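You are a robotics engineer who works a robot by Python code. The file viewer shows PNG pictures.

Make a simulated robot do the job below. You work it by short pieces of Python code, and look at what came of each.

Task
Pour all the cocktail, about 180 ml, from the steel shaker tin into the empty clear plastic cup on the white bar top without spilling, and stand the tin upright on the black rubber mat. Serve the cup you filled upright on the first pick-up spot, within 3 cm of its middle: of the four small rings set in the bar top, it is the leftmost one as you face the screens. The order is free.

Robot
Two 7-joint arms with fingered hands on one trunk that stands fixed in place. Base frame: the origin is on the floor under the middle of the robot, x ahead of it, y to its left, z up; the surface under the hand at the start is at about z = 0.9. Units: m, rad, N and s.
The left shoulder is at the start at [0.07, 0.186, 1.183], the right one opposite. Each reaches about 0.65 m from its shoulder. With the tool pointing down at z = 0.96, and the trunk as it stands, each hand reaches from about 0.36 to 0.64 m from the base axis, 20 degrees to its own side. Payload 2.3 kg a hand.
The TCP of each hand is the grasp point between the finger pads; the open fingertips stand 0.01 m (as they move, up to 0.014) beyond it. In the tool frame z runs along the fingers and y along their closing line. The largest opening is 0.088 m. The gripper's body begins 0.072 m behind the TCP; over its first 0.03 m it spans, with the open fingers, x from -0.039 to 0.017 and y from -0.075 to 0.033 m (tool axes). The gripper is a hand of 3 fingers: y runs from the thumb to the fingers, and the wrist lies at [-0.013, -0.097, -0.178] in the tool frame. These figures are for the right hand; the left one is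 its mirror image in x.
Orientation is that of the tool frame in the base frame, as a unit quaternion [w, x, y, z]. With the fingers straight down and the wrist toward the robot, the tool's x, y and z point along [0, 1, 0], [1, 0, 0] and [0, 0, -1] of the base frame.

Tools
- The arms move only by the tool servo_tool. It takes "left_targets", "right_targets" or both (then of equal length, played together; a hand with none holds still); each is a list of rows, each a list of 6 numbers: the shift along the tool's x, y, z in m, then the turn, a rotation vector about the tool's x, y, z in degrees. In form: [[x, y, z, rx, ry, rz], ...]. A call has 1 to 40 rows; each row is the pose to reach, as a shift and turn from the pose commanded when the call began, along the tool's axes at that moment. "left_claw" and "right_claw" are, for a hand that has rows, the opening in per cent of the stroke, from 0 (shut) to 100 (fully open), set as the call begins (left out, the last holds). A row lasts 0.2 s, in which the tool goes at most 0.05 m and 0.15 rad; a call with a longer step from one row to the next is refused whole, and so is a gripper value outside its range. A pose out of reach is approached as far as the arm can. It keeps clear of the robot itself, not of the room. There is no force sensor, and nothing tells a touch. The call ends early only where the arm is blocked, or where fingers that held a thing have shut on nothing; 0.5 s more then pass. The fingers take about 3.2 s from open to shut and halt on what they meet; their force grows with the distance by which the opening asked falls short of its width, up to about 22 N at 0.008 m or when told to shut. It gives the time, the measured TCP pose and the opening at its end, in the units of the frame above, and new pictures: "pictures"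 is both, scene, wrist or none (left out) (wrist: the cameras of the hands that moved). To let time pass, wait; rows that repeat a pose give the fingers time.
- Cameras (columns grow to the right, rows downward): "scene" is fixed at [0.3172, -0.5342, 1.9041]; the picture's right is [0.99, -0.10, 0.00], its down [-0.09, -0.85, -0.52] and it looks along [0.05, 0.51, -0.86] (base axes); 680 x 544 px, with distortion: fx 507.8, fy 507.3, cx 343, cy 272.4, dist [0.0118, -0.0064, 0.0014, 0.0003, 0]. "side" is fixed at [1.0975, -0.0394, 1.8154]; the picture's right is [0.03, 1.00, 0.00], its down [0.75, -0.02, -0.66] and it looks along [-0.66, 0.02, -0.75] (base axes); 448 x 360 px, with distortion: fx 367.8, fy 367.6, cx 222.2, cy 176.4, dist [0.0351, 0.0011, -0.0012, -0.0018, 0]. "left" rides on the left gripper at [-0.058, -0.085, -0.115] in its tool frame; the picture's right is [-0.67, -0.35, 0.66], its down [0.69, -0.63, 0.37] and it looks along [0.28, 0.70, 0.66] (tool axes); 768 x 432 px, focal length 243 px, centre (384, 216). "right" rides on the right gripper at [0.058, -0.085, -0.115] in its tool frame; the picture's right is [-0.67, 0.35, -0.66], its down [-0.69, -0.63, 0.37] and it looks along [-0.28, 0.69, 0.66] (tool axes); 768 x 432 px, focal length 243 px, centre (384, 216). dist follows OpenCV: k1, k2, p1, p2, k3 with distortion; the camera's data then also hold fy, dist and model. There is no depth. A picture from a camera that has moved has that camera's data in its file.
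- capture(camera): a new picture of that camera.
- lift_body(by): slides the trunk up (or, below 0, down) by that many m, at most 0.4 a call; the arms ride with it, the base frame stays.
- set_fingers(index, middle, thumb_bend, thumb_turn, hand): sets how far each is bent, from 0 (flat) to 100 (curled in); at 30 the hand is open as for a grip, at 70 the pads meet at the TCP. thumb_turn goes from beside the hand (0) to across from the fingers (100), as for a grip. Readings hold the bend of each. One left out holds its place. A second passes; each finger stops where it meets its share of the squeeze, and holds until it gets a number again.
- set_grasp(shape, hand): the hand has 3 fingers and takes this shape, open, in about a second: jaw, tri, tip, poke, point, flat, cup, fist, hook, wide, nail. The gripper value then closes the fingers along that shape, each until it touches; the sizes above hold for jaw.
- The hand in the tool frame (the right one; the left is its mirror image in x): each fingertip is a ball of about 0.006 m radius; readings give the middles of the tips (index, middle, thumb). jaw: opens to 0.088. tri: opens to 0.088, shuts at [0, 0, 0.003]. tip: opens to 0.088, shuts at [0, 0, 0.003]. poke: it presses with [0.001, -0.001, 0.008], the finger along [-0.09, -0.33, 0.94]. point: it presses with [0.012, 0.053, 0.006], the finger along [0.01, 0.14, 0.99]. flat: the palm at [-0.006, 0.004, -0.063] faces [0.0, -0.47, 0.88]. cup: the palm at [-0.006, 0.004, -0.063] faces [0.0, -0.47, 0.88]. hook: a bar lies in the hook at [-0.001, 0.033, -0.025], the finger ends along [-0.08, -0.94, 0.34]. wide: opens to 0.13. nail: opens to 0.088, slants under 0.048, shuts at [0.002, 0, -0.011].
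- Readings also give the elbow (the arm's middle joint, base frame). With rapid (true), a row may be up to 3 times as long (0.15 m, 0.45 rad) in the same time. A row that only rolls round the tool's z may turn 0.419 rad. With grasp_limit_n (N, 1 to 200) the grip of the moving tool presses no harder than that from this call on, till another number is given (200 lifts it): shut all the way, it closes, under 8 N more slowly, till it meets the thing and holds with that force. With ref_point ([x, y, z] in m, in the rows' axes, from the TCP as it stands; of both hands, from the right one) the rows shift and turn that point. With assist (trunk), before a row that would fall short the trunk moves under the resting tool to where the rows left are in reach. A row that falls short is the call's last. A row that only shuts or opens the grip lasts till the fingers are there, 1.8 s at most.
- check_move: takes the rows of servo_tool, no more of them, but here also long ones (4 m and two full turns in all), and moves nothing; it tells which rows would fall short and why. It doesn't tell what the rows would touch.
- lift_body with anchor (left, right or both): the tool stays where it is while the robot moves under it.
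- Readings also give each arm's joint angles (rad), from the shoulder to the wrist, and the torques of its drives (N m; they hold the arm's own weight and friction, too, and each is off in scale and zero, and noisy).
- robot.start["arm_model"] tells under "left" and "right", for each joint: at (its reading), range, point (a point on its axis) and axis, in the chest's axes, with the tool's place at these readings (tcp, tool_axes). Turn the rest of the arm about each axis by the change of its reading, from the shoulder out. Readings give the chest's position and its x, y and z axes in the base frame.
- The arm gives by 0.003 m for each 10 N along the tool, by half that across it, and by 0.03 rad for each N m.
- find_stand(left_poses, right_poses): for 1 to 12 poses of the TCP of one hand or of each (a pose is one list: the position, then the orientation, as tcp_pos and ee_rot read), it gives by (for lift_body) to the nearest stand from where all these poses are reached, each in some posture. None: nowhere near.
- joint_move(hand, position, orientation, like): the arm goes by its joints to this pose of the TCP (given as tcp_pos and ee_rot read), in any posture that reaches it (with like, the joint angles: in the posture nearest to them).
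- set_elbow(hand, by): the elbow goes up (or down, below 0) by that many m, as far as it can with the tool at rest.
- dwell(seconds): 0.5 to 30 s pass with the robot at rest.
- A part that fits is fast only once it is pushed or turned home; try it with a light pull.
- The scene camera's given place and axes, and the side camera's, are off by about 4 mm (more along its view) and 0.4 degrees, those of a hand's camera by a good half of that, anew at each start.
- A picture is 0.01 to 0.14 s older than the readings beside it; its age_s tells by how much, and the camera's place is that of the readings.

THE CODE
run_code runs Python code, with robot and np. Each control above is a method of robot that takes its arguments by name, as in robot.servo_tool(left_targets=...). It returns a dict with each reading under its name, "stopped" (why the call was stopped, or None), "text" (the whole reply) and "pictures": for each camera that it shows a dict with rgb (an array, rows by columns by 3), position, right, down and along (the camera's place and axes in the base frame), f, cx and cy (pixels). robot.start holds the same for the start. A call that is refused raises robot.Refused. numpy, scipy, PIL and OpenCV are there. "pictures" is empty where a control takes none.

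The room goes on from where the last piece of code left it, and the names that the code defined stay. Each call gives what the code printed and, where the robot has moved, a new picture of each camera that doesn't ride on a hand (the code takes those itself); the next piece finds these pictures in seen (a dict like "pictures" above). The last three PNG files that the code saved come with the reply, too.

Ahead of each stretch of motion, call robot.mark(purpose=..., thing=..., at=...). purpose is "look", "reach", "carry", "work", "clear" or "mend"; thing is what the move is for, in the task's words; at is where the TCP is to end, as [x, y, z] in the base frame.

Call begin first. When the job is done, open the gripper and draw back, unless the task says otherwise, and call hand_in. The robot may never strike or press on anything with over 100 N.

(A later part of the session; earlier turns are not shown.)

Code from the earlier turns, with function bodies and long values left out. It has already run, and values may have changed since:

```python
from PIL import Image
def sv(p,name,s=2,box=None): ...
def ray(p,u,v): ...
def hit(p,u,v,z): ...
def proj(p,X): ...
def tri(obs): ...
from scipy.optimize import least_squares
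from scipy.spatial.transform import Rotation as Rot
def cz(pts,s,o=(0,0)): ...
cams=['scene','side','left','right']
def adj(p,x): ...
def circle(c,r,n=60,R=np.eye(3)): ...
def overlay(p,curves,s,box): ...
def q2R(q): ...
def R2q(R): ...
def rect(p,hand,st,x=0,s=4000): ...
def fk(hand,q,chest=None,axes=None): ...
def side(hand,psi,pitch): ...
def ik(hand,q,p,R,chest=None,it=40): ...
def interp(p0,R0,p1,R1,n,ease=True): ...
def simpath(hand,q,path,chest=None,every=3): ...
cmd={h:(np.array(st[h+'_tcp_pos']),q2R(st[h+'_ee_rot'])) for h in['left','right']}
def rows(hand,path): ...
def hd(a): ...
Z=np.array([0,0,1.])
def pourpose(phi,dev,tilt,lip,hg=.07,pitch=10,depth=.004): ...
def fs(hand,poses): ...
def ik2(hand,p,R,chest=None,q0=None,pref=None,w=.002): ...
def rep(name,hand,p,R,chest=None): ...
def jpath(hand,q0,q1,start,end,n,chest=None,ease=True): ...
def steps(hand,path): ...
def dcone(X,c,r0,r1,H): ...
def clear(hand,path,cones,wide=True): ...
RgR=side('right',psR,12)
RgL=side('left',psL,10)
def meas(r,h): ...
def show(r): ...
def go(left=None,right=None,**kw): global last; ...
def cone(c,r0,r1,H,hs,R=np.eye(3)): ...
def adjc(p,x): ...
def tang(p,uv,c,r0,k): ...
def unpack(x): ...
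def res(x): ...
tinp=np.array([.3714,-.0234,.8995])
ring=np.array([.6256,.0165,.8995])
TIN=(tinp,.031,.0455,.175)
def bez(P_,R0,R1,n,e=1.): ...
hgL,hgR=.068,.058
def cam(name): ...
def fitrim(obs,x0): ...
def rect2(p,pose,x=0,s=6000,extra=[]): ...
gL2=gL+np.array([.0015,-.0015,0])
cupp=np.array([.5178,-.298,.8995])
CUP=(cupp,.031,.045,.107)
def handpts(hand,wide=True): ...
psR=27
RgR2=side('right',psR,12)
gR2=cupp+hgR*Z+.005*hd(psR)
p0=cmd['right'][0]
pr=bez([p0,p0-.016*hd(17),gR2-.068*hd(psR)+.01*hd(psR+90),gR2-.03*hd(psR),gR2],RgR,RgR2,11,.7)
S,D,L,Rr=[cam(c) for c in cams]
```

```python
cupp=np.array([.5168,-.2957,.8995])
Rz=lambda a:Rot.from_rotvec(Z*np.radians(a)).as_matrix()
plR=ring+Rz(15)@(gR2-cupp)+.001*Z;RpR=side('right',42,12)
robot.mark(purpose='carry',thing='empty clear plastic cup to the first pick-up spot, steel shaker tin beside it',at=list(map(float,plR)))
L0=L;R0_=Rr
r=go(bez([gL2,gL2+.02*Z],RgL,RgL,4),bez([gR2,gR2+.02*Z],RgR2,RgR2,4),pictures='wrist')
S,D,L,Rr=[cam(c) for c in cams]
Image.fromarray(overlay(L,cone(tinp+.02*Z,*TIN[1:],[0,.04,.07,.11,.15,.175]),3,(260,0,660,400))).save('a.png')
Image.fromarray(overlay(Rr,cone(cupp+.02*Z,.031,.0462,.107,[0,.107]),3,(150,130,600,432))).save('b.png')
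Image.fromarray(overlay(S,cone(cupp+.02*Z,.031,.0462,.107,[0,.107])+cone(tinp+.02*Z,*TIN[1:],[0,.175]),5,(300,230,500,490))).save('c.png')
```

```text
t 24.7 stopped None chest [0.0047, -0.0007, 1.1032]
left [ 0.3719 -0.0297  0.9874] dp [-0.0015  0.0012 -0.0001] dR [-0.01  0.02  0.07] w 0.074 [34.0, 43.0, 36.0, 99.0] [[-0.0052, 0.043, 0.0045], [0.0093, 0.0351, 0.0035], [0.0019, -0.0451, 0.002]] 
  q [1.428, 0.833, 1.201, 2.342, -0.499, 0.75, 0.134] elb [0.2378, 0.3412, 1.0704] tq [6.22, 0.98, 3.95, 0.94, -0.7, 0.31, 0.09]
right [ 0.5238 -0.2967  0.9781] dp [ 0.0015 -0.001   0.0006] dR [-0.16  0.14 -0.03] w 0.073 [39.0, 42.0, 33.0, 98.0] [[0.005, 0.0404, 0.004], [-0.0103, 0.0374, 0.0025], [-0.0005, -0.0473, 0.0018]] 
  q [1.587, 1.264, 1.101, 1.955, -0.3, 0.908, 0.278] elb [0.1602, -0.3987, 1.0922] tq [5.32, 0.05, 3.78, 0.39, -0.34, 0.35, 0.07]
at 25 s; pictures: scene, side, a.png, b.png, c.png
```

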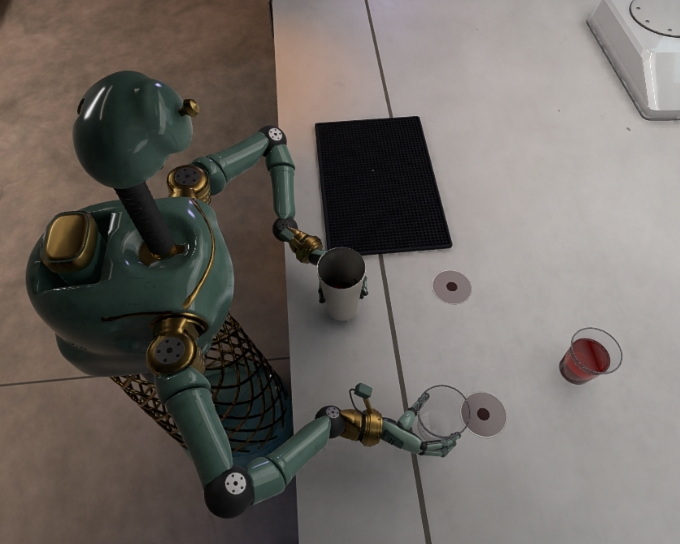

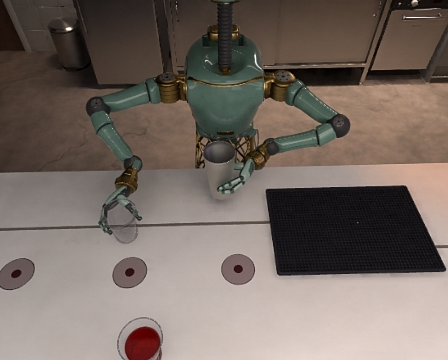

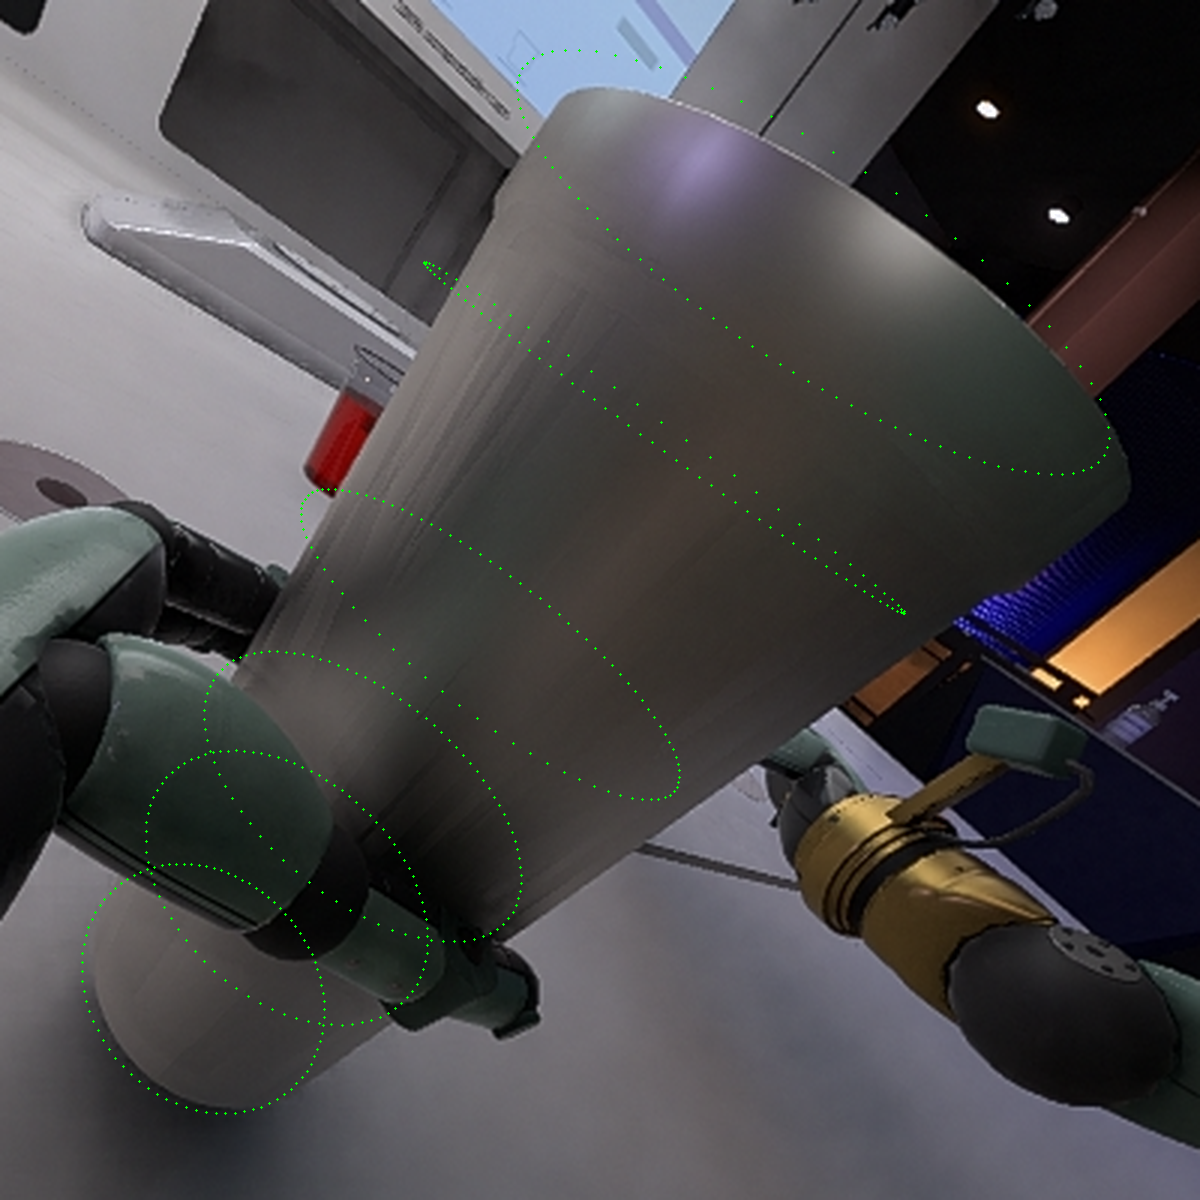

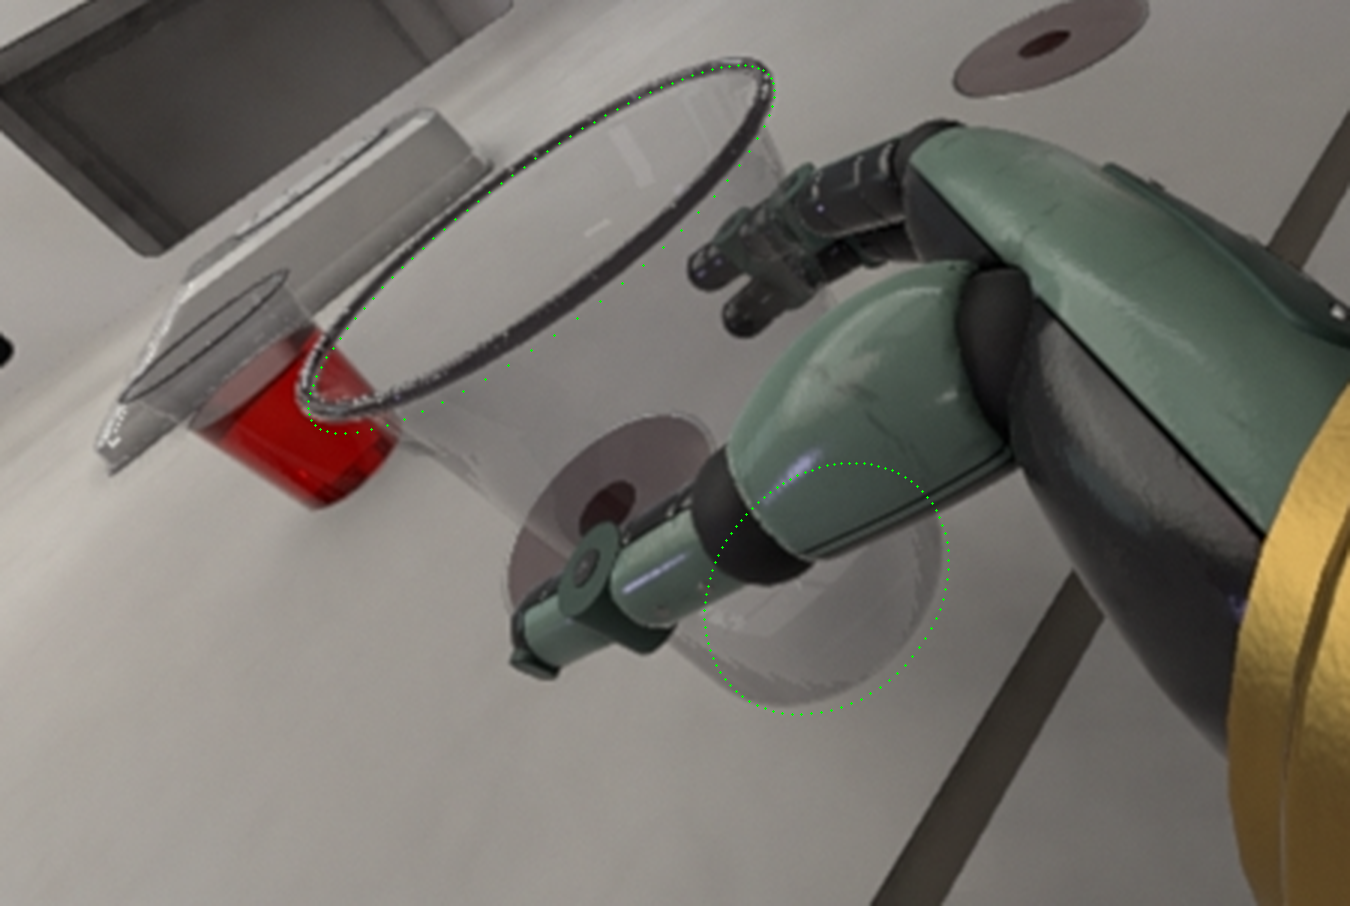

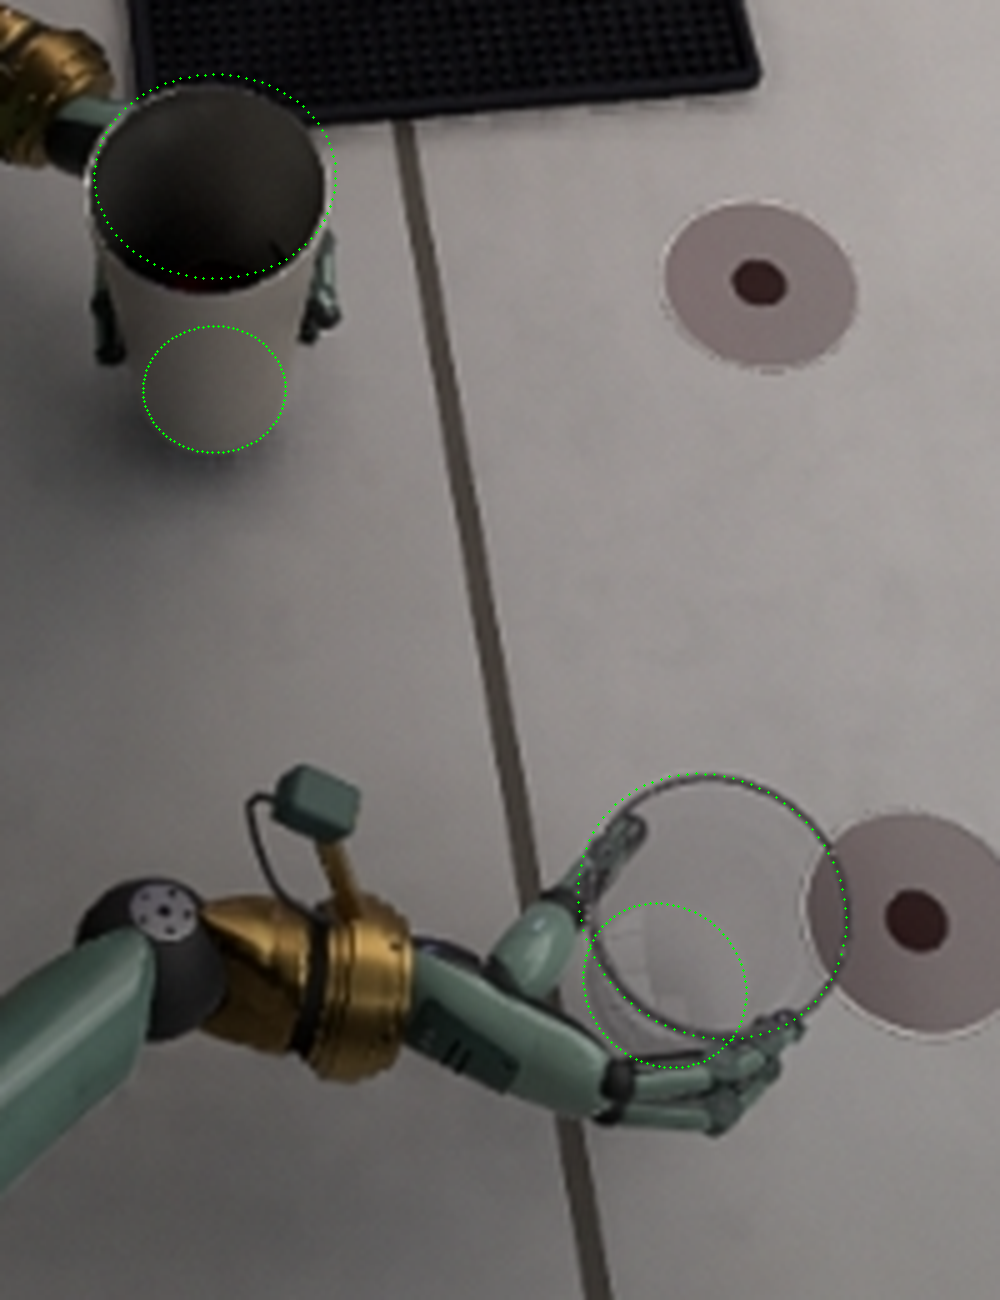

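```python
from scipy.ndimage import map_coordinates,gaussian_filter
def frame(a):
    a=a/np.linalg.norm(a);u=np.cross(a,[.3,.5,.1]);u/=np.linalg.norm(u);return np.c_[u,np.cross(a,u),a]
def tin_feats(p,b,a,handcam):
    F=frame(a);c=F.T@(np.array(p['position'])-b);al=np.arctan2(c[1],c[0]);k=.0145/.175
    be=np.arccos(np.clip((.031+k*c[2])/np.hypot(c[0],c[1]),-1,1));o=[]
    th=np.linspace(al-be,al+be,36) if handcam or c[2]<.175 else np.linspace(0,2*np.pi,36,endpoint=False)
    for t in th:o.append((.175,.0456,t,0))
    for sg in[-1,1]:
        for h in np.linspace(.085,.15,12):o.append((h,.031+k*h,al+sg*be,1))
    if handcam:
        for t in np.linspace(al-be*.9,al+be*.9,14):o.append((.002,.0305,t,0))
    o=np.array(o);X=np.c_[o[:,1]*np.cos(o[:,2]),o[:,1]*np.sin(o[:,2]),o[:,0]]
    T=np.where(o[:,3:]==1,np.c_[k*np.cos(o[:,2]),k*np.sin(o[:,2]),1+0*o[:,0]],np.c_[-np.sin(o[:,2]),np.cos(o[:,2]),0*o[:,0]])
    return X,T
def track(vs,b,a,wins=(14,8,4,3)):
    for w in wins:
        obs=[];F=frame(a)
        for p,hc in vs:
            X,T=tin_feats(p,b,a,hc);uv=proj(p,X@F.T+b);t=proj(p,(X+1e-4*T)@F.T+b)-uv
            n=np.c_[-t[:,1],t[:,0]]/np.linalg.norm(t,axis=1)[:,None]
            ww=w if hc else max(1.5,w/4);ss=np.arange(-ww,ww+.01,.25)
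            Q=uv[:,None]+ss[None,:,None]*n[:,None];im=np.sqrt(np.asarray(p['rgb'],float)+5)
            V=np.stack([map_coordinates(gaussian_filter(im[...,c],.7),[Q[...,1],Q[...,0]],order=3,mode='nearest') for c in range(3)],-1)
            G=np.linalg.norm(np.gradient(V,axis=1),axis=2);i=G.argmax(1)
            ok=(G.max(1)>.04)&(i>0)&(i<len(ss)-1)
            obs.append((p,X[ok],(uv+ss[i][:,None]*n)[ok],n[ok]))
        def f(x):
            Fx=Rot.from_rotvec(F[:,:2]@x[3:]).as_matrix()@F
            return np.concatenate([((proj(p,X@Fx.T+b+x[:3])-e)*n).sum(1) for p,X,e,n in obs])
        s=least_squares(f,np.zeros(5),loss='cauchy',f_scale=max(.7,w/6),x_scale=[.001]*3+[.01]*2)
        b=b+s.x[:3];a=Rot.from_rotvec(F[:,:2]@s.x[3:]).apply(F[:,2])
    return b,a,np.median(np.abs(s.fun))
def tinupdate(r,name='a.png'):
    global tb,ta,S,D,L,Rr
    S,D,L,Rr=[cam(c) for c in cams]
    p,R=meas(r,'left')
    b,a,e=track([(L,True),(S,False),(D,False)],p+R@tb,R@ta)
    tb,ta=R.T@(b-p),R.T@a
    print('tin base',b.round(4),'axis',a.round(3),'tilt %.1f'%np.degrees(np.arccos(a[2])),'res %.2f'%e,'in hand mid',(tb+hgL*ta).round(4),ta.round(3))
    Image.fromarray(overlay(L,cone(b,*TIN[1:],[0,.07,.11,.15,.175],frame(a)),2,(260,0,700,420))).save(name)
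    return b,a
tb=RgL.T@(tinp-gL2);ta=RgL.T@Z;print(tb+hgL*ta,ta)
b,a=tinupdate(r)
```

```text
[ 0.00132407 -0.00136356 -0.00750918] [-0.98480775  0.         -0.17364818]
tin base [ 0.3715 -0.0246  0.9184] axis [-0.019 -0.023  1.   ] tilt 1.7 res 0.49 in hand mid [ 0.0017 -0.0013 -0.0035] [-0.988 -0.021 -0.153]
at 25 s; pictures: a.png
```

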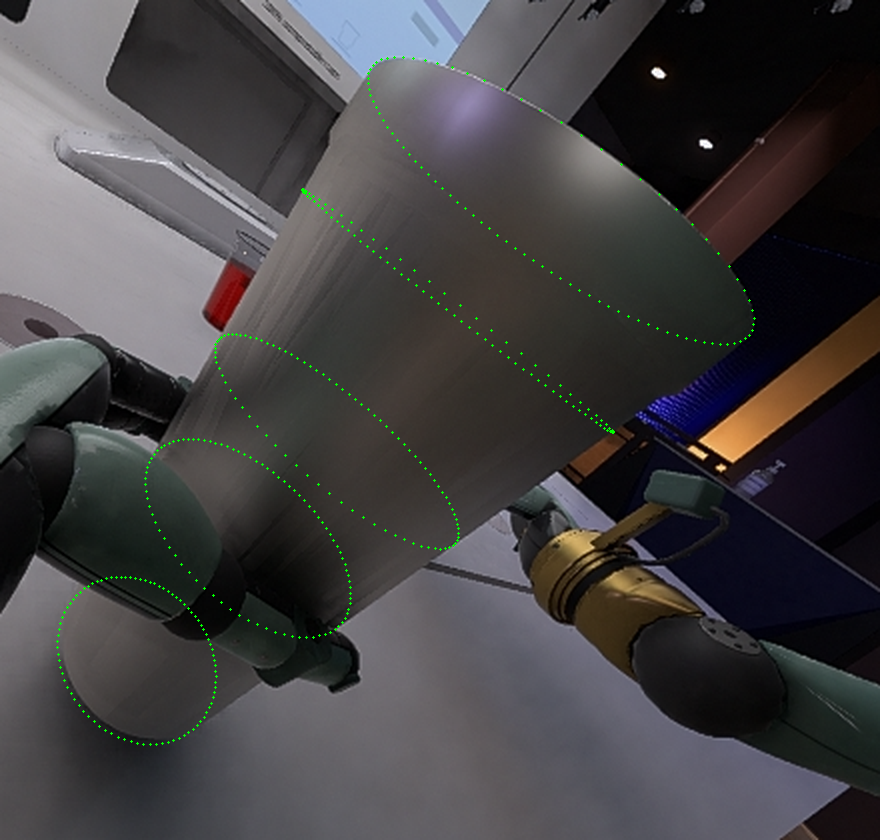

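```python
stL=np.array([.585,.195,1.003]);RsL=side('left',-14,10)
p0=cmd['left'][0];n=18
pl=bez([p0,p0+[.06,.03,.018],stL-[.07,.05,0],stL],RgL,RsL,n)
p0=cmd['right'][0]
pr=bez([p0,p0+[.03,.08,.012],plR+.028*Z,plR+.02*Z,plR],RgR2,RpR,n)
print(steps('left',pl),steps('right',pr),min(np.linalg.norm(a[0]-b[0]) for a,b in zip(pl,pr)))
t=robot.check_move(left_targets=rows('left',pl),right_targets=rows('right',pr))['text'];print(t)
if 'short' not in t:
    r=go(pl,pr,pictures='wrist')
    b,a=tinupdate(r)
    Image.fromarray(overlay(Rr,cone(ring,.031,.0462,.107,[0,.107]),3,(150,130,600,432))).save('b.png')
    Image.fromarray(overlay(S,cone(ring,.031,.0462,.107,[0,.107]),5,(300,150,520,350))).save('c.png')
```

```text
(np.float64(0.0296), 0.1028) (np.float64(0.0424), 0.0217) 0.16978077216073384
every row is in reach
left fingertips at the last pose, as now bent (base frame): [[0.599, 0.237, 1.007], [0.594, 0.23, 0.993], [0.575, 0.152, 1.002]]
right fingertips at the last pose, as now bent (base frame): [[0.661, -0.009, 0.963], [0.656, -0.009, 0.948], [0.601, 0.054, 0.958]]
t 29.4 stopped None chest [0.0087, 0.0024, 1.1044]
left [0.5833 0.1958 1.0035] dp [-0.0017  0.0008  0.0005] dR [-0.13  0.32 -0.09] w 0.0731 [34.0, 43.0, 36.0, 98.0] [[-0.0052, 0.043, 0.0045], [0.0098, 0.036, 0.0043], [0.0001, -0.0449, 0.0016]] 
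  q [1.456, 0.675, 1.388, 1.71, -0.017, 1.44, 0.122] elb [0.2634, 0.3118, 1.0788] tq [8.3, 1.09, 3.82, -0.57, -1.28, 0.15, 0.17]
right [0.6306 0.0177 0.9583] dp [-0.0003 -0.0002 -0.0002] dR [-0.04  0.07 -0.08] w 0.0735 [39.0, 42.0, 33.0, 98.0] [[0.005, 0.0391, 0.0043], [-0.0097, 0.0362, 0.0033], [-0.0017, -0.0466, 0.0022]] 
  q [1.431, 0.058, 1.206, 1.011, -0.035, 0.878, 0.246] elb [0.2969, -0.1767, 1.0622] tq [10.14, 0.12, 2.48, -0.16, -0.33, 0.29, 0.06]
tin base [0.5777 0.1954 0.9337] axis [ 0.022 -0.01   1.   ] tilt 1.4 res 0.26 in hand mid [ 0.0025 -0.0021 -0.0033] [-0.988 -0.008 -0.155]
at 29 s; pictures: scene, side, a.png, b.png, c.png
```

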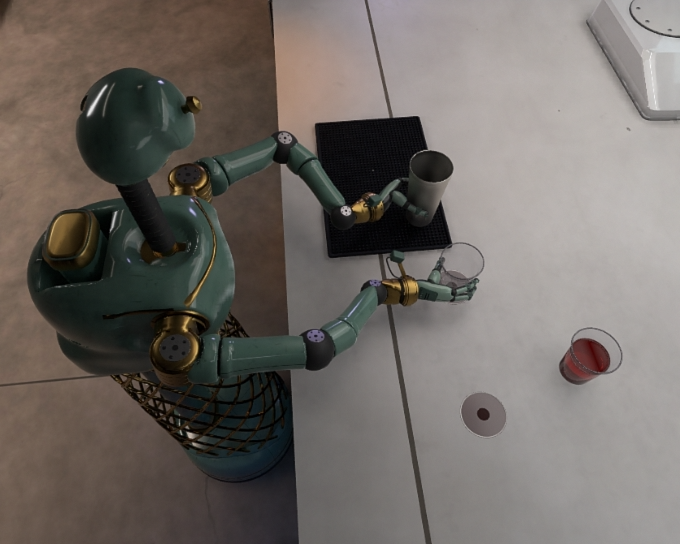

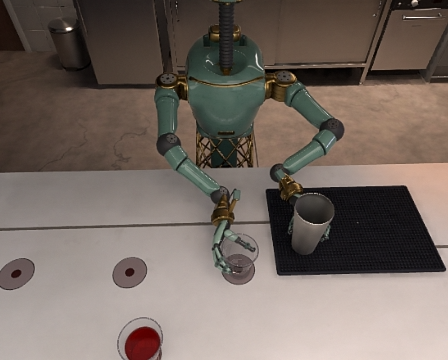

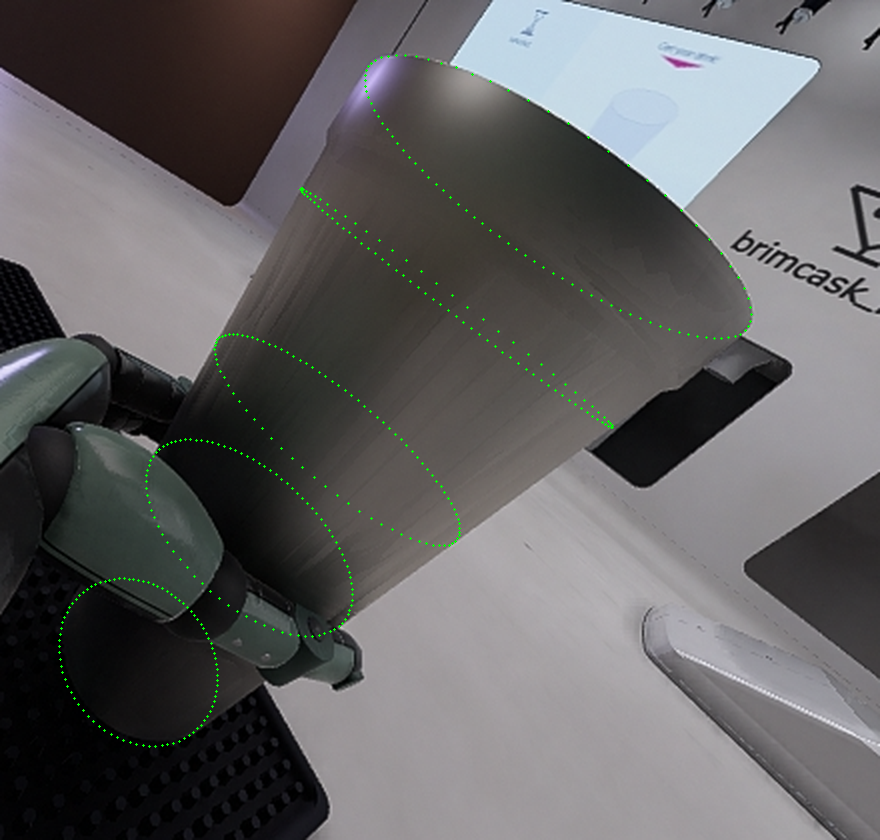

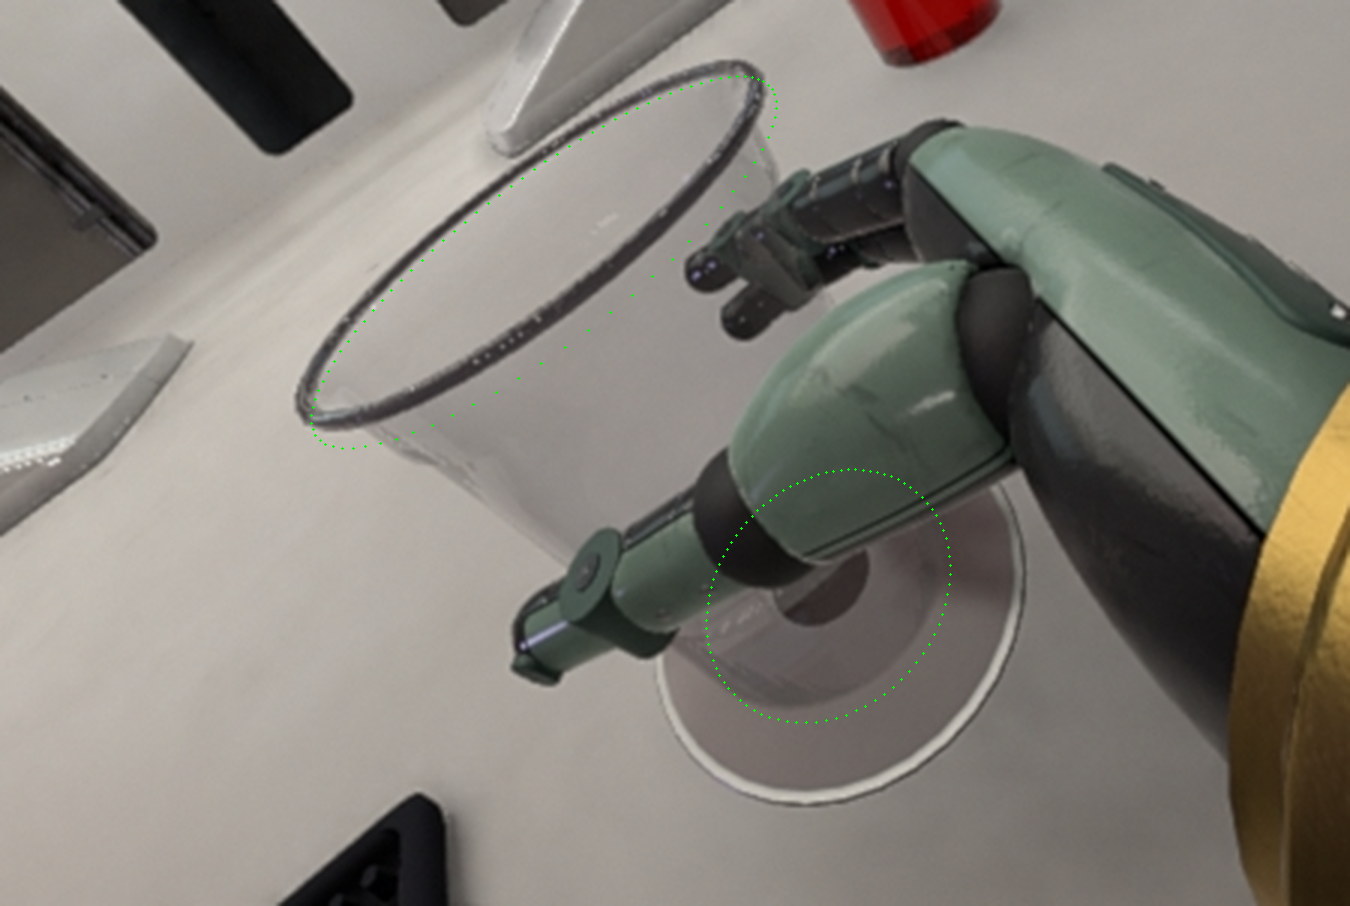

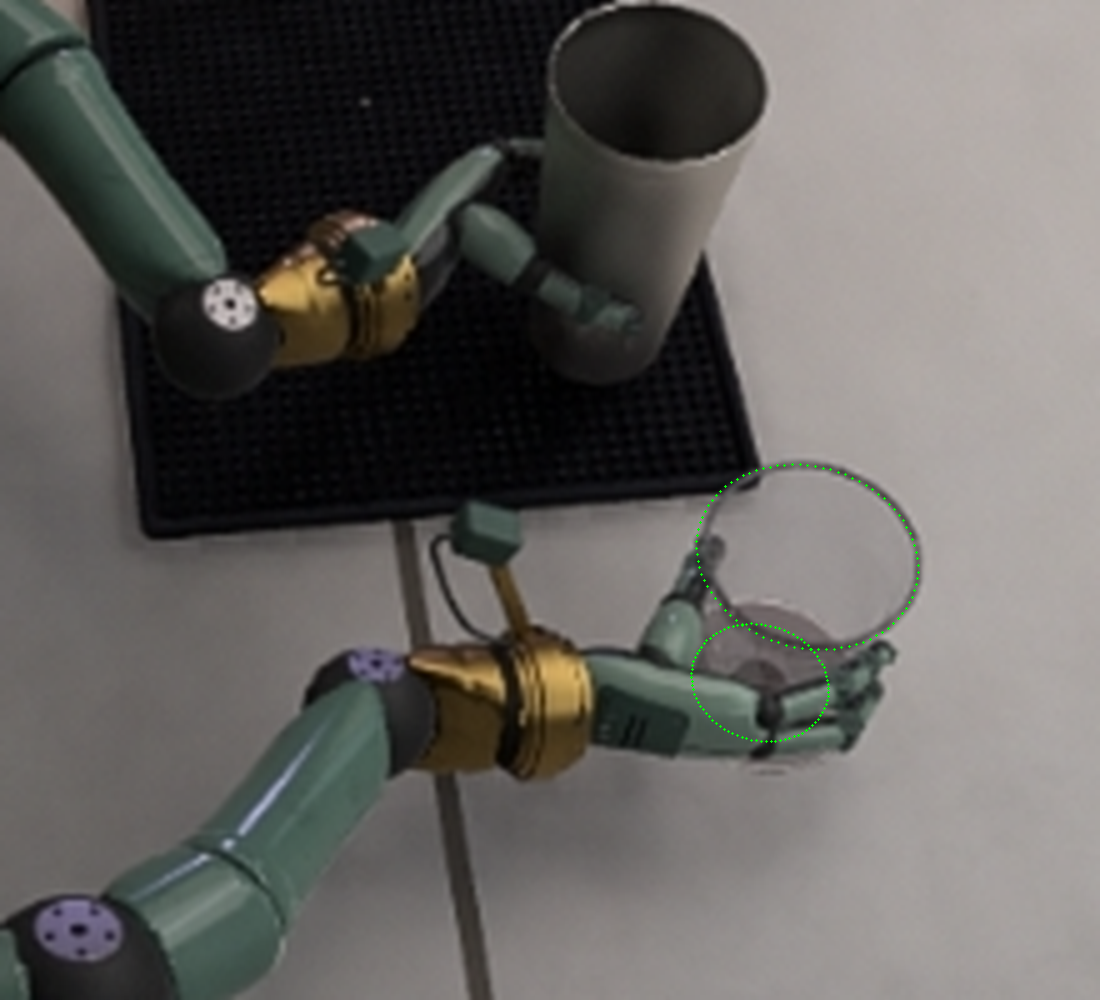

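```python
CUP=(ring,.031,.047,.108)
p0=plR-.001*Z;park=np.array([.52,-.175,1.0]);Rpk=side('right',52,12)
pr=[(p0,RpR)]*7+bez([p0,p0-.09*hd(42),p0-.13*hd(46)+.02*Z,park],RpR,Rpk,12)
print(clear('right',pr,[CUP]).T[0],steps('right',pr))
t=robot.check_move(right_targets=rows('right',pr))['text'];print(t)
if 'short' not in t:
    robot.mark(purpose='clear',thing='empty clear plastic cup',at=list(map(float,park)))
    r=go(right=pr[:4],right_claw=100)
    if r['right_gripper_width']>.11:
        r=go(right=pr[7:],pictures='wrist')
    b,a=tinupdate(r)
    Image.fromarray(overlay(Rr,cone(ring,.031,.0462,.107,[0,.107])+cone(b,*TIN[1:],[0,.175],frame(a)),3,(0,100,450,432))).save('b.png')
    Image.fromarray(np.hstack([overlay(S,cone(ring,.031,.0462,.107,[0,.107]),8,(415,225,505,315)),overlay(D,cone(ring,.031,.0462,.107,[0,.107]),12,(210,228,270,288))])).save('c.png')
```

```text
[0.003 0.003 0.003 0.003 0.003 0.003 0.003 0.007 0.018 0.033 0.049 0.066
 0.085 0.104 0.123 0.142 0.16  0.172 0.177] (np.float64(0.0261), 0.0216)
every row is in reach
right fingertips at the last pose, as now bent (base frame): [[0.554, -0.195, 1.004], [0.549, -0.196, 0.989], [0.484, -0.145, 0.999]]
t 30.7 stopped None chest [0.0087, 0.0026, 1.1044]
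left [0.5833 0.1962 1.0034] dp [-0.0017  0.0012  0.0004] dR [-0.05  0.14  0.14] w 0.0731 [34.0, 43.0, 36.0, 98.0] [[-0.0052, 0.043, 0.0045], [0.0098, 0.036, 0.0043], [0.0001, -0.0449, 0.0016]] 
  q [1.456, 0.675, 1.388, 1.709, -0.019, 1.438, 0.122] elb [0.2634, 0.3118, 1.0788] tq [8.48, 0.51, 3.88, -0.51, -1.23, 0.24, 0.13]
right [0.6306 0.0179 0.9584] dp [-0.0003  0.      0.0009] dR [-0.04  0.07 -0.08] w 0.127 [16.0, 16.0, 0.0, 100.0] [[0.0043, 0.0679, -0.0088], [-0.009, 0.0697, -0.0098], [-0.0007, -0.0695, -0.0113]] 
  q [1.431, 0.058, 1.206, 1.011, -0.035, 0.878, 0.246] elb [0.2969, -0.1767, 1.0622] tq [9.54, -0.28, 2.71, -0.29, -0.27, 0.26, 0.01]
t 34.2 stopped None chest [0.0068, -0.0008, 1.1022]
left [0.5846 0.1954 1.004 ] dp [-0.0004  0.0004  0.001 ] dR [-0.12  0.32  0.07] w 0.0745 [34.0, 42.0, 35.0, 99.0] [[-0.0039, 0.0439, 0.0037], [0.0093, 0.0361, 0.0035], [0.0009, -0.0451, 0.0026]] 
  q [1.461, 0.675, 1.389, 1.707, -0.012, 1.436, 0.117] elb [0.2622, 0.3105, 1.0756] tq [8.42, 0.69, 4.13, -0.33, -1.26, 0.25, 0.15]
right [ 0.5205 -0.1748  1.0005] dp [0.0005 0.0002 0.0005] dR [-0.18  0.1  -0.21] w 0.1288 [13.0, 15.0, 0.0, 100.0] [[0.0055, 0.0698, -0.0122], [-0.0087, 0.0716, -0.0107], [0.0001, -0.0708, -0.0133]] 
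  q [1.698, 1.152, 1.075, 2.0, -0.353, 0.621, 0.272] elb [0.1829, -0.3882, 1.103] tq [6.72, -0.89, 3.67, 0.1, -0.15, 0.35, -0.03]
tin base [0.5773 0.1944 0.9334] axis [ 0.03  -0.016  0.999] tilt 1.9 res 0.50 in hand mid [ 0.0035 -0.0033 -0.0041] [-0.989 -0.011 -0.146]
at 34 s; pictures: scene, side, a.png, b.png, c.png
```

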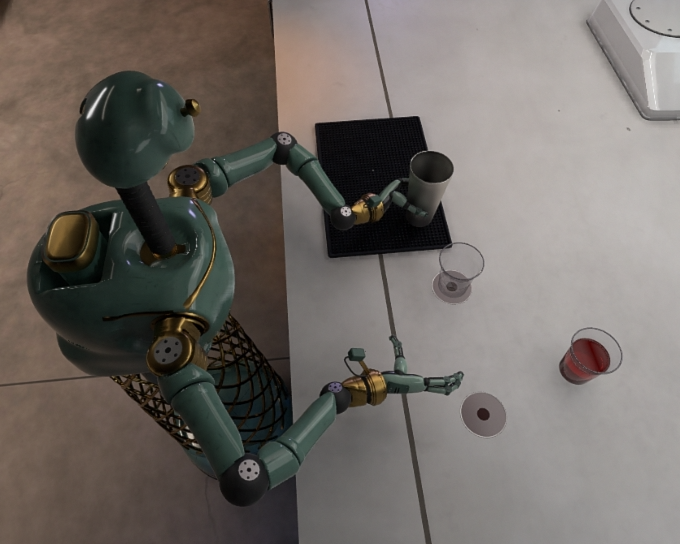

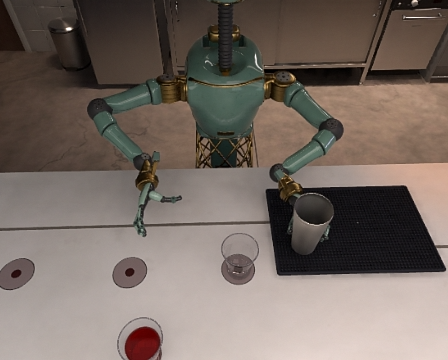

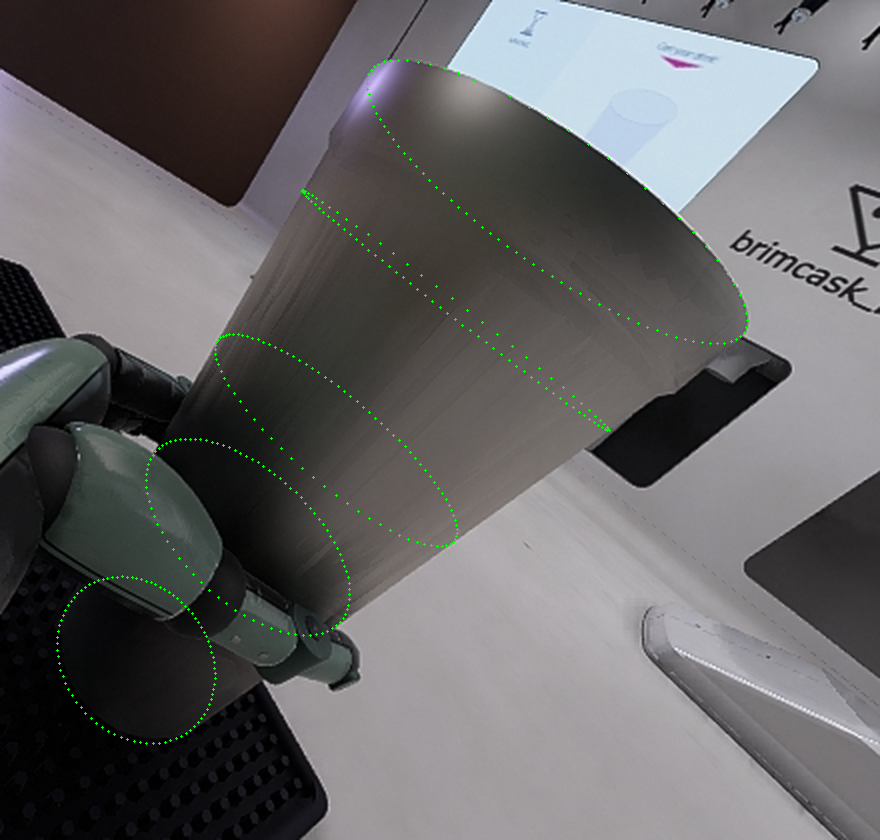

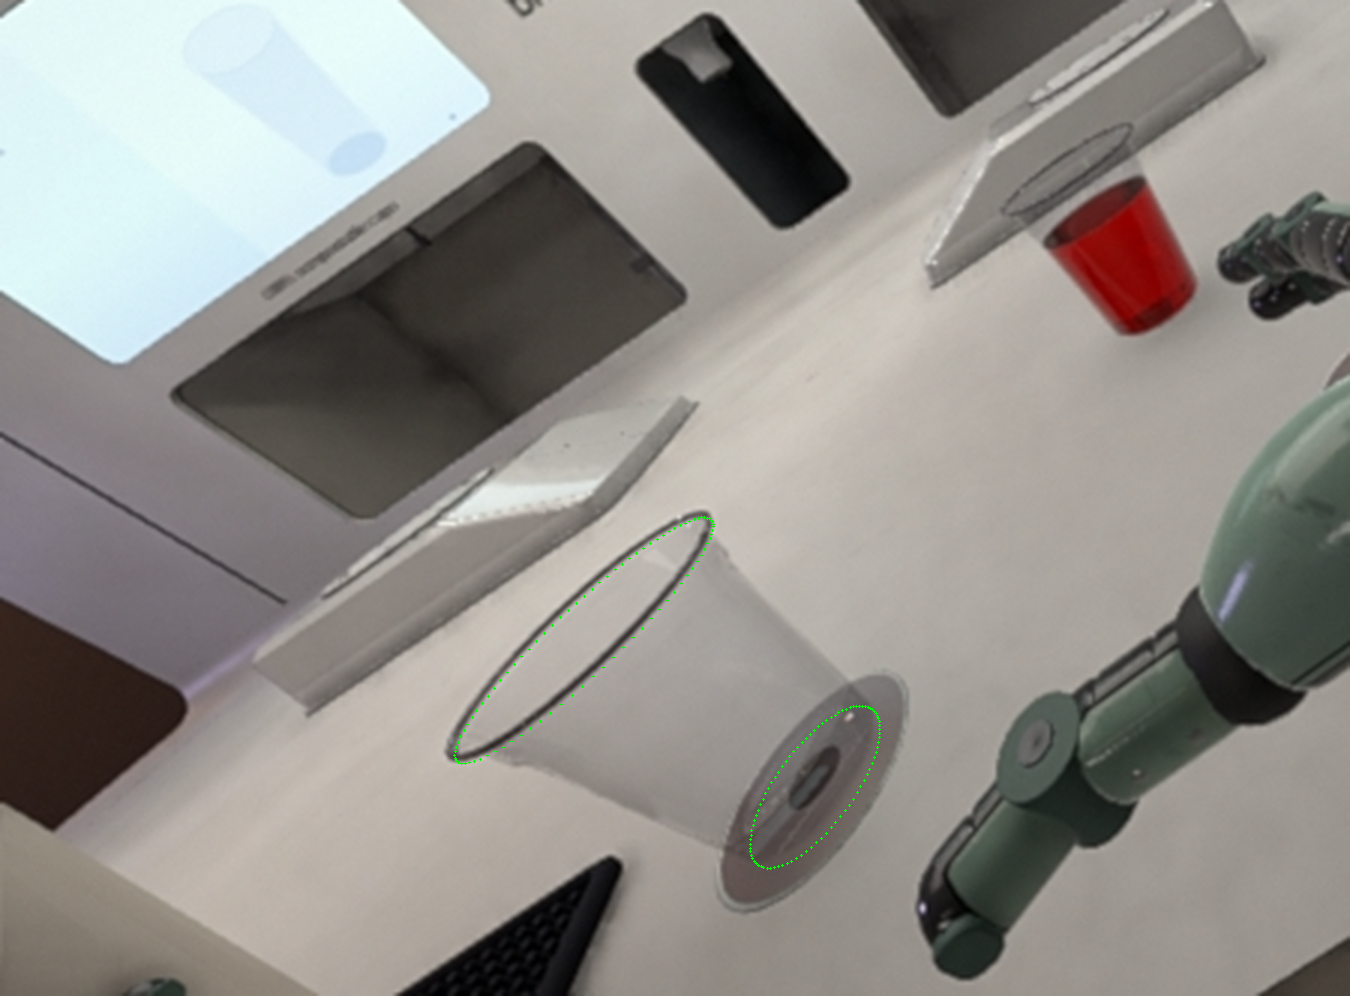

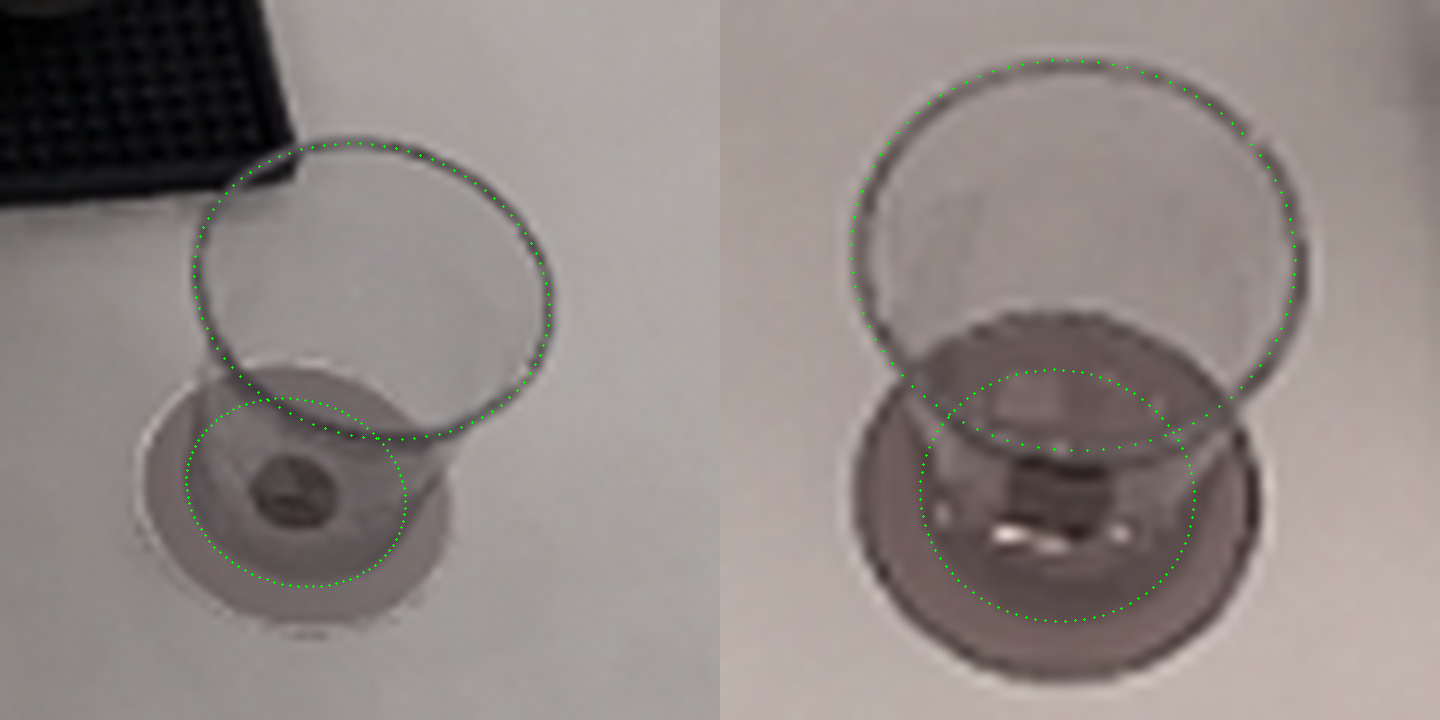

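```python
cupc=np.array([.6262,.018,.9]);RIM=1.009;phi,dev=0,10;d=hd(phi-90)
def align(a,b):
    v=np.cross(a,b);s=np.linalg.norm(v);return Rot.from_rotvec(v/s*np.arctan2(s,a@b)).as_matrix()
def upright(psi):
    Ru=side('left',psi,10);return align(Ru@ta,Z)@Ru
def ppose(tilt,back,high):
    T=Rot.from_rotvec(hd(phi)*np.radians(tilt)).as_matrix();R=T@upright(phi-dev)
    lip=np.r_[cupc[:2],RIM+high]-back*d
    return lip-T@(.175*Z+.0455*d)-R@tb,R
def tinclear(path):
    rim=circle([*cupc[:2],RIM],.0475,120);o=[]
    for p,R in path:
        b=p+R@tb;F=frame(R@ta);X=(rim-b)@F
        o.append([dcone(X,np.zeros(3),.031,.0465,.175).min(),circle(b,.031,40,F)[:,2].min()-.91])
    return np.array(o).round(3).T
e=ppose(62,.022,.026);p0,R0=cmd['left']
pl=bez([p0,p0+[.015,-.005,.025],e[0]],R0,e[1],16)
print(tinclear(pl),clear('left',pl,[(cupc,.031,.047,.109)],False).min(0),steps('left',pl))
fut=[ppose(t,.018,.018) for t in(75,90,105,120)]
print(tinclear(fut),clear('left',fut,[(cupc,.031,.047,.109)],False).min(0))
t=robot.check_move(left_targets=rows('left',pl+fut))['text'];print(t)
def view():
    Image.fromarray(overlay(Rr,[circle(b+.175*a,.0455,40,frame(a))],3,(0,150,400,432))).save('b.png')
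    Image.fromarray(np.hstack([overlay(S,[circle(b+.175*a,.0455,40,frame(a))],5,(360,165,520,325)),overlay(D,[circle(b+.175*a,.0455,40,frame(a))],8,(205,195,335,295))])).save('c.png')
    dn=-(Z-a*a[2]);dn/=np.linalg.norm(dn);print('lip - cup rim centre',(b+.175*a+.0455*dn-np.r_[cupc[:2],RIM]).round(4))
if 'short' not in t and tinclear(pl).min()>.008:
    robot.mark(purpose='work',thing='pour the cocktail from the steel shaker tin into the clear plastic cup',at=list(map(float,fut[-1][0])))
    r=go(pl,pictures='wrist');b,a=tinupdate(r);view()
```

```text
[[0.095 0.094 0.092 0.089 0.085 0.079 0.072 0.065 0.056 0.047 0.038 0.03
  0.023 0.018 0.014 0.013]
 [0.022 0.022 0.023 0.025 0.026 0.028 0.031 0.034 0.038 0.041 0.045 0.048
  0.051 0.054 0.055 0.056]] [0.053 0.042] (np.float64(0.0066), 0.0995)
[[0.012 0.02  0.026 0.03 ]
 [0.086 0.132 0.176 0.217]] [0.055 0.052]
every row is in reach
left fingertips at the last pose, as now bent (base frame): [[0.642, 0.08, 1.156], [0.639, 0.096, 1.156], [0.624, 0.127, 1.082]]
t 38.3 stopped None chest [0.0076, -0.0009, 1.1029]
left [0.6304 0.1549 1.0282] dp [-0.0009  0.0004 -0.0002] dR [-0.31  0.03  0.2 ] w 0.0734 [35.0, 43.0, 36.0, 98.0] [[-0.0033, 0.0433, 0.0039], [0.0085, 0.0351, 0.0041], [-0.0012, -0.045, 0.0024]] 
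  q [1.562, 0.295, 0.979, 1.204, -0.265, 1.466, -0.414] elb [0.2944, 0.2341, 1.0862] tq [9.95, 0.71, 2.77, -1.89, -0.93, 0.69, 0.15]
right [ 0.5201 -0.1754  0.9989] dp [ 0.0001 -0.0004 -0.0011] dR [-0.18  0.1  -0.21] w 0.1288 [13.0, 15.0, 0.0, 100.0] [[0.0055, 0.0698, -0.0122], [-0.0087, 0.0716, -0.0107], [0.0001, -0.0708, -0.0133]] 
  q [1.698, 1.15, 1.073, 2.004, -0.354, 0.628, 0.272] elb [0.1829, -0.3882, 1.103] tq [6.23, -0.53, 3.86, 0.16, -0.21, 0.26, 0.01]
tin base [0.6271 0.215  0.9907] axis [-0.011 -0.872  0.489] tilt 60.7 res 0.35 in hand mid [ 0.0032 -0.004  -0.0029] [-0.987  0.002 -0.163]
lip - cup rim centre [-0.0013  0.0221  0.0276]
at 38 s; pictures: scene, side, a.png, b.png, c.png
```

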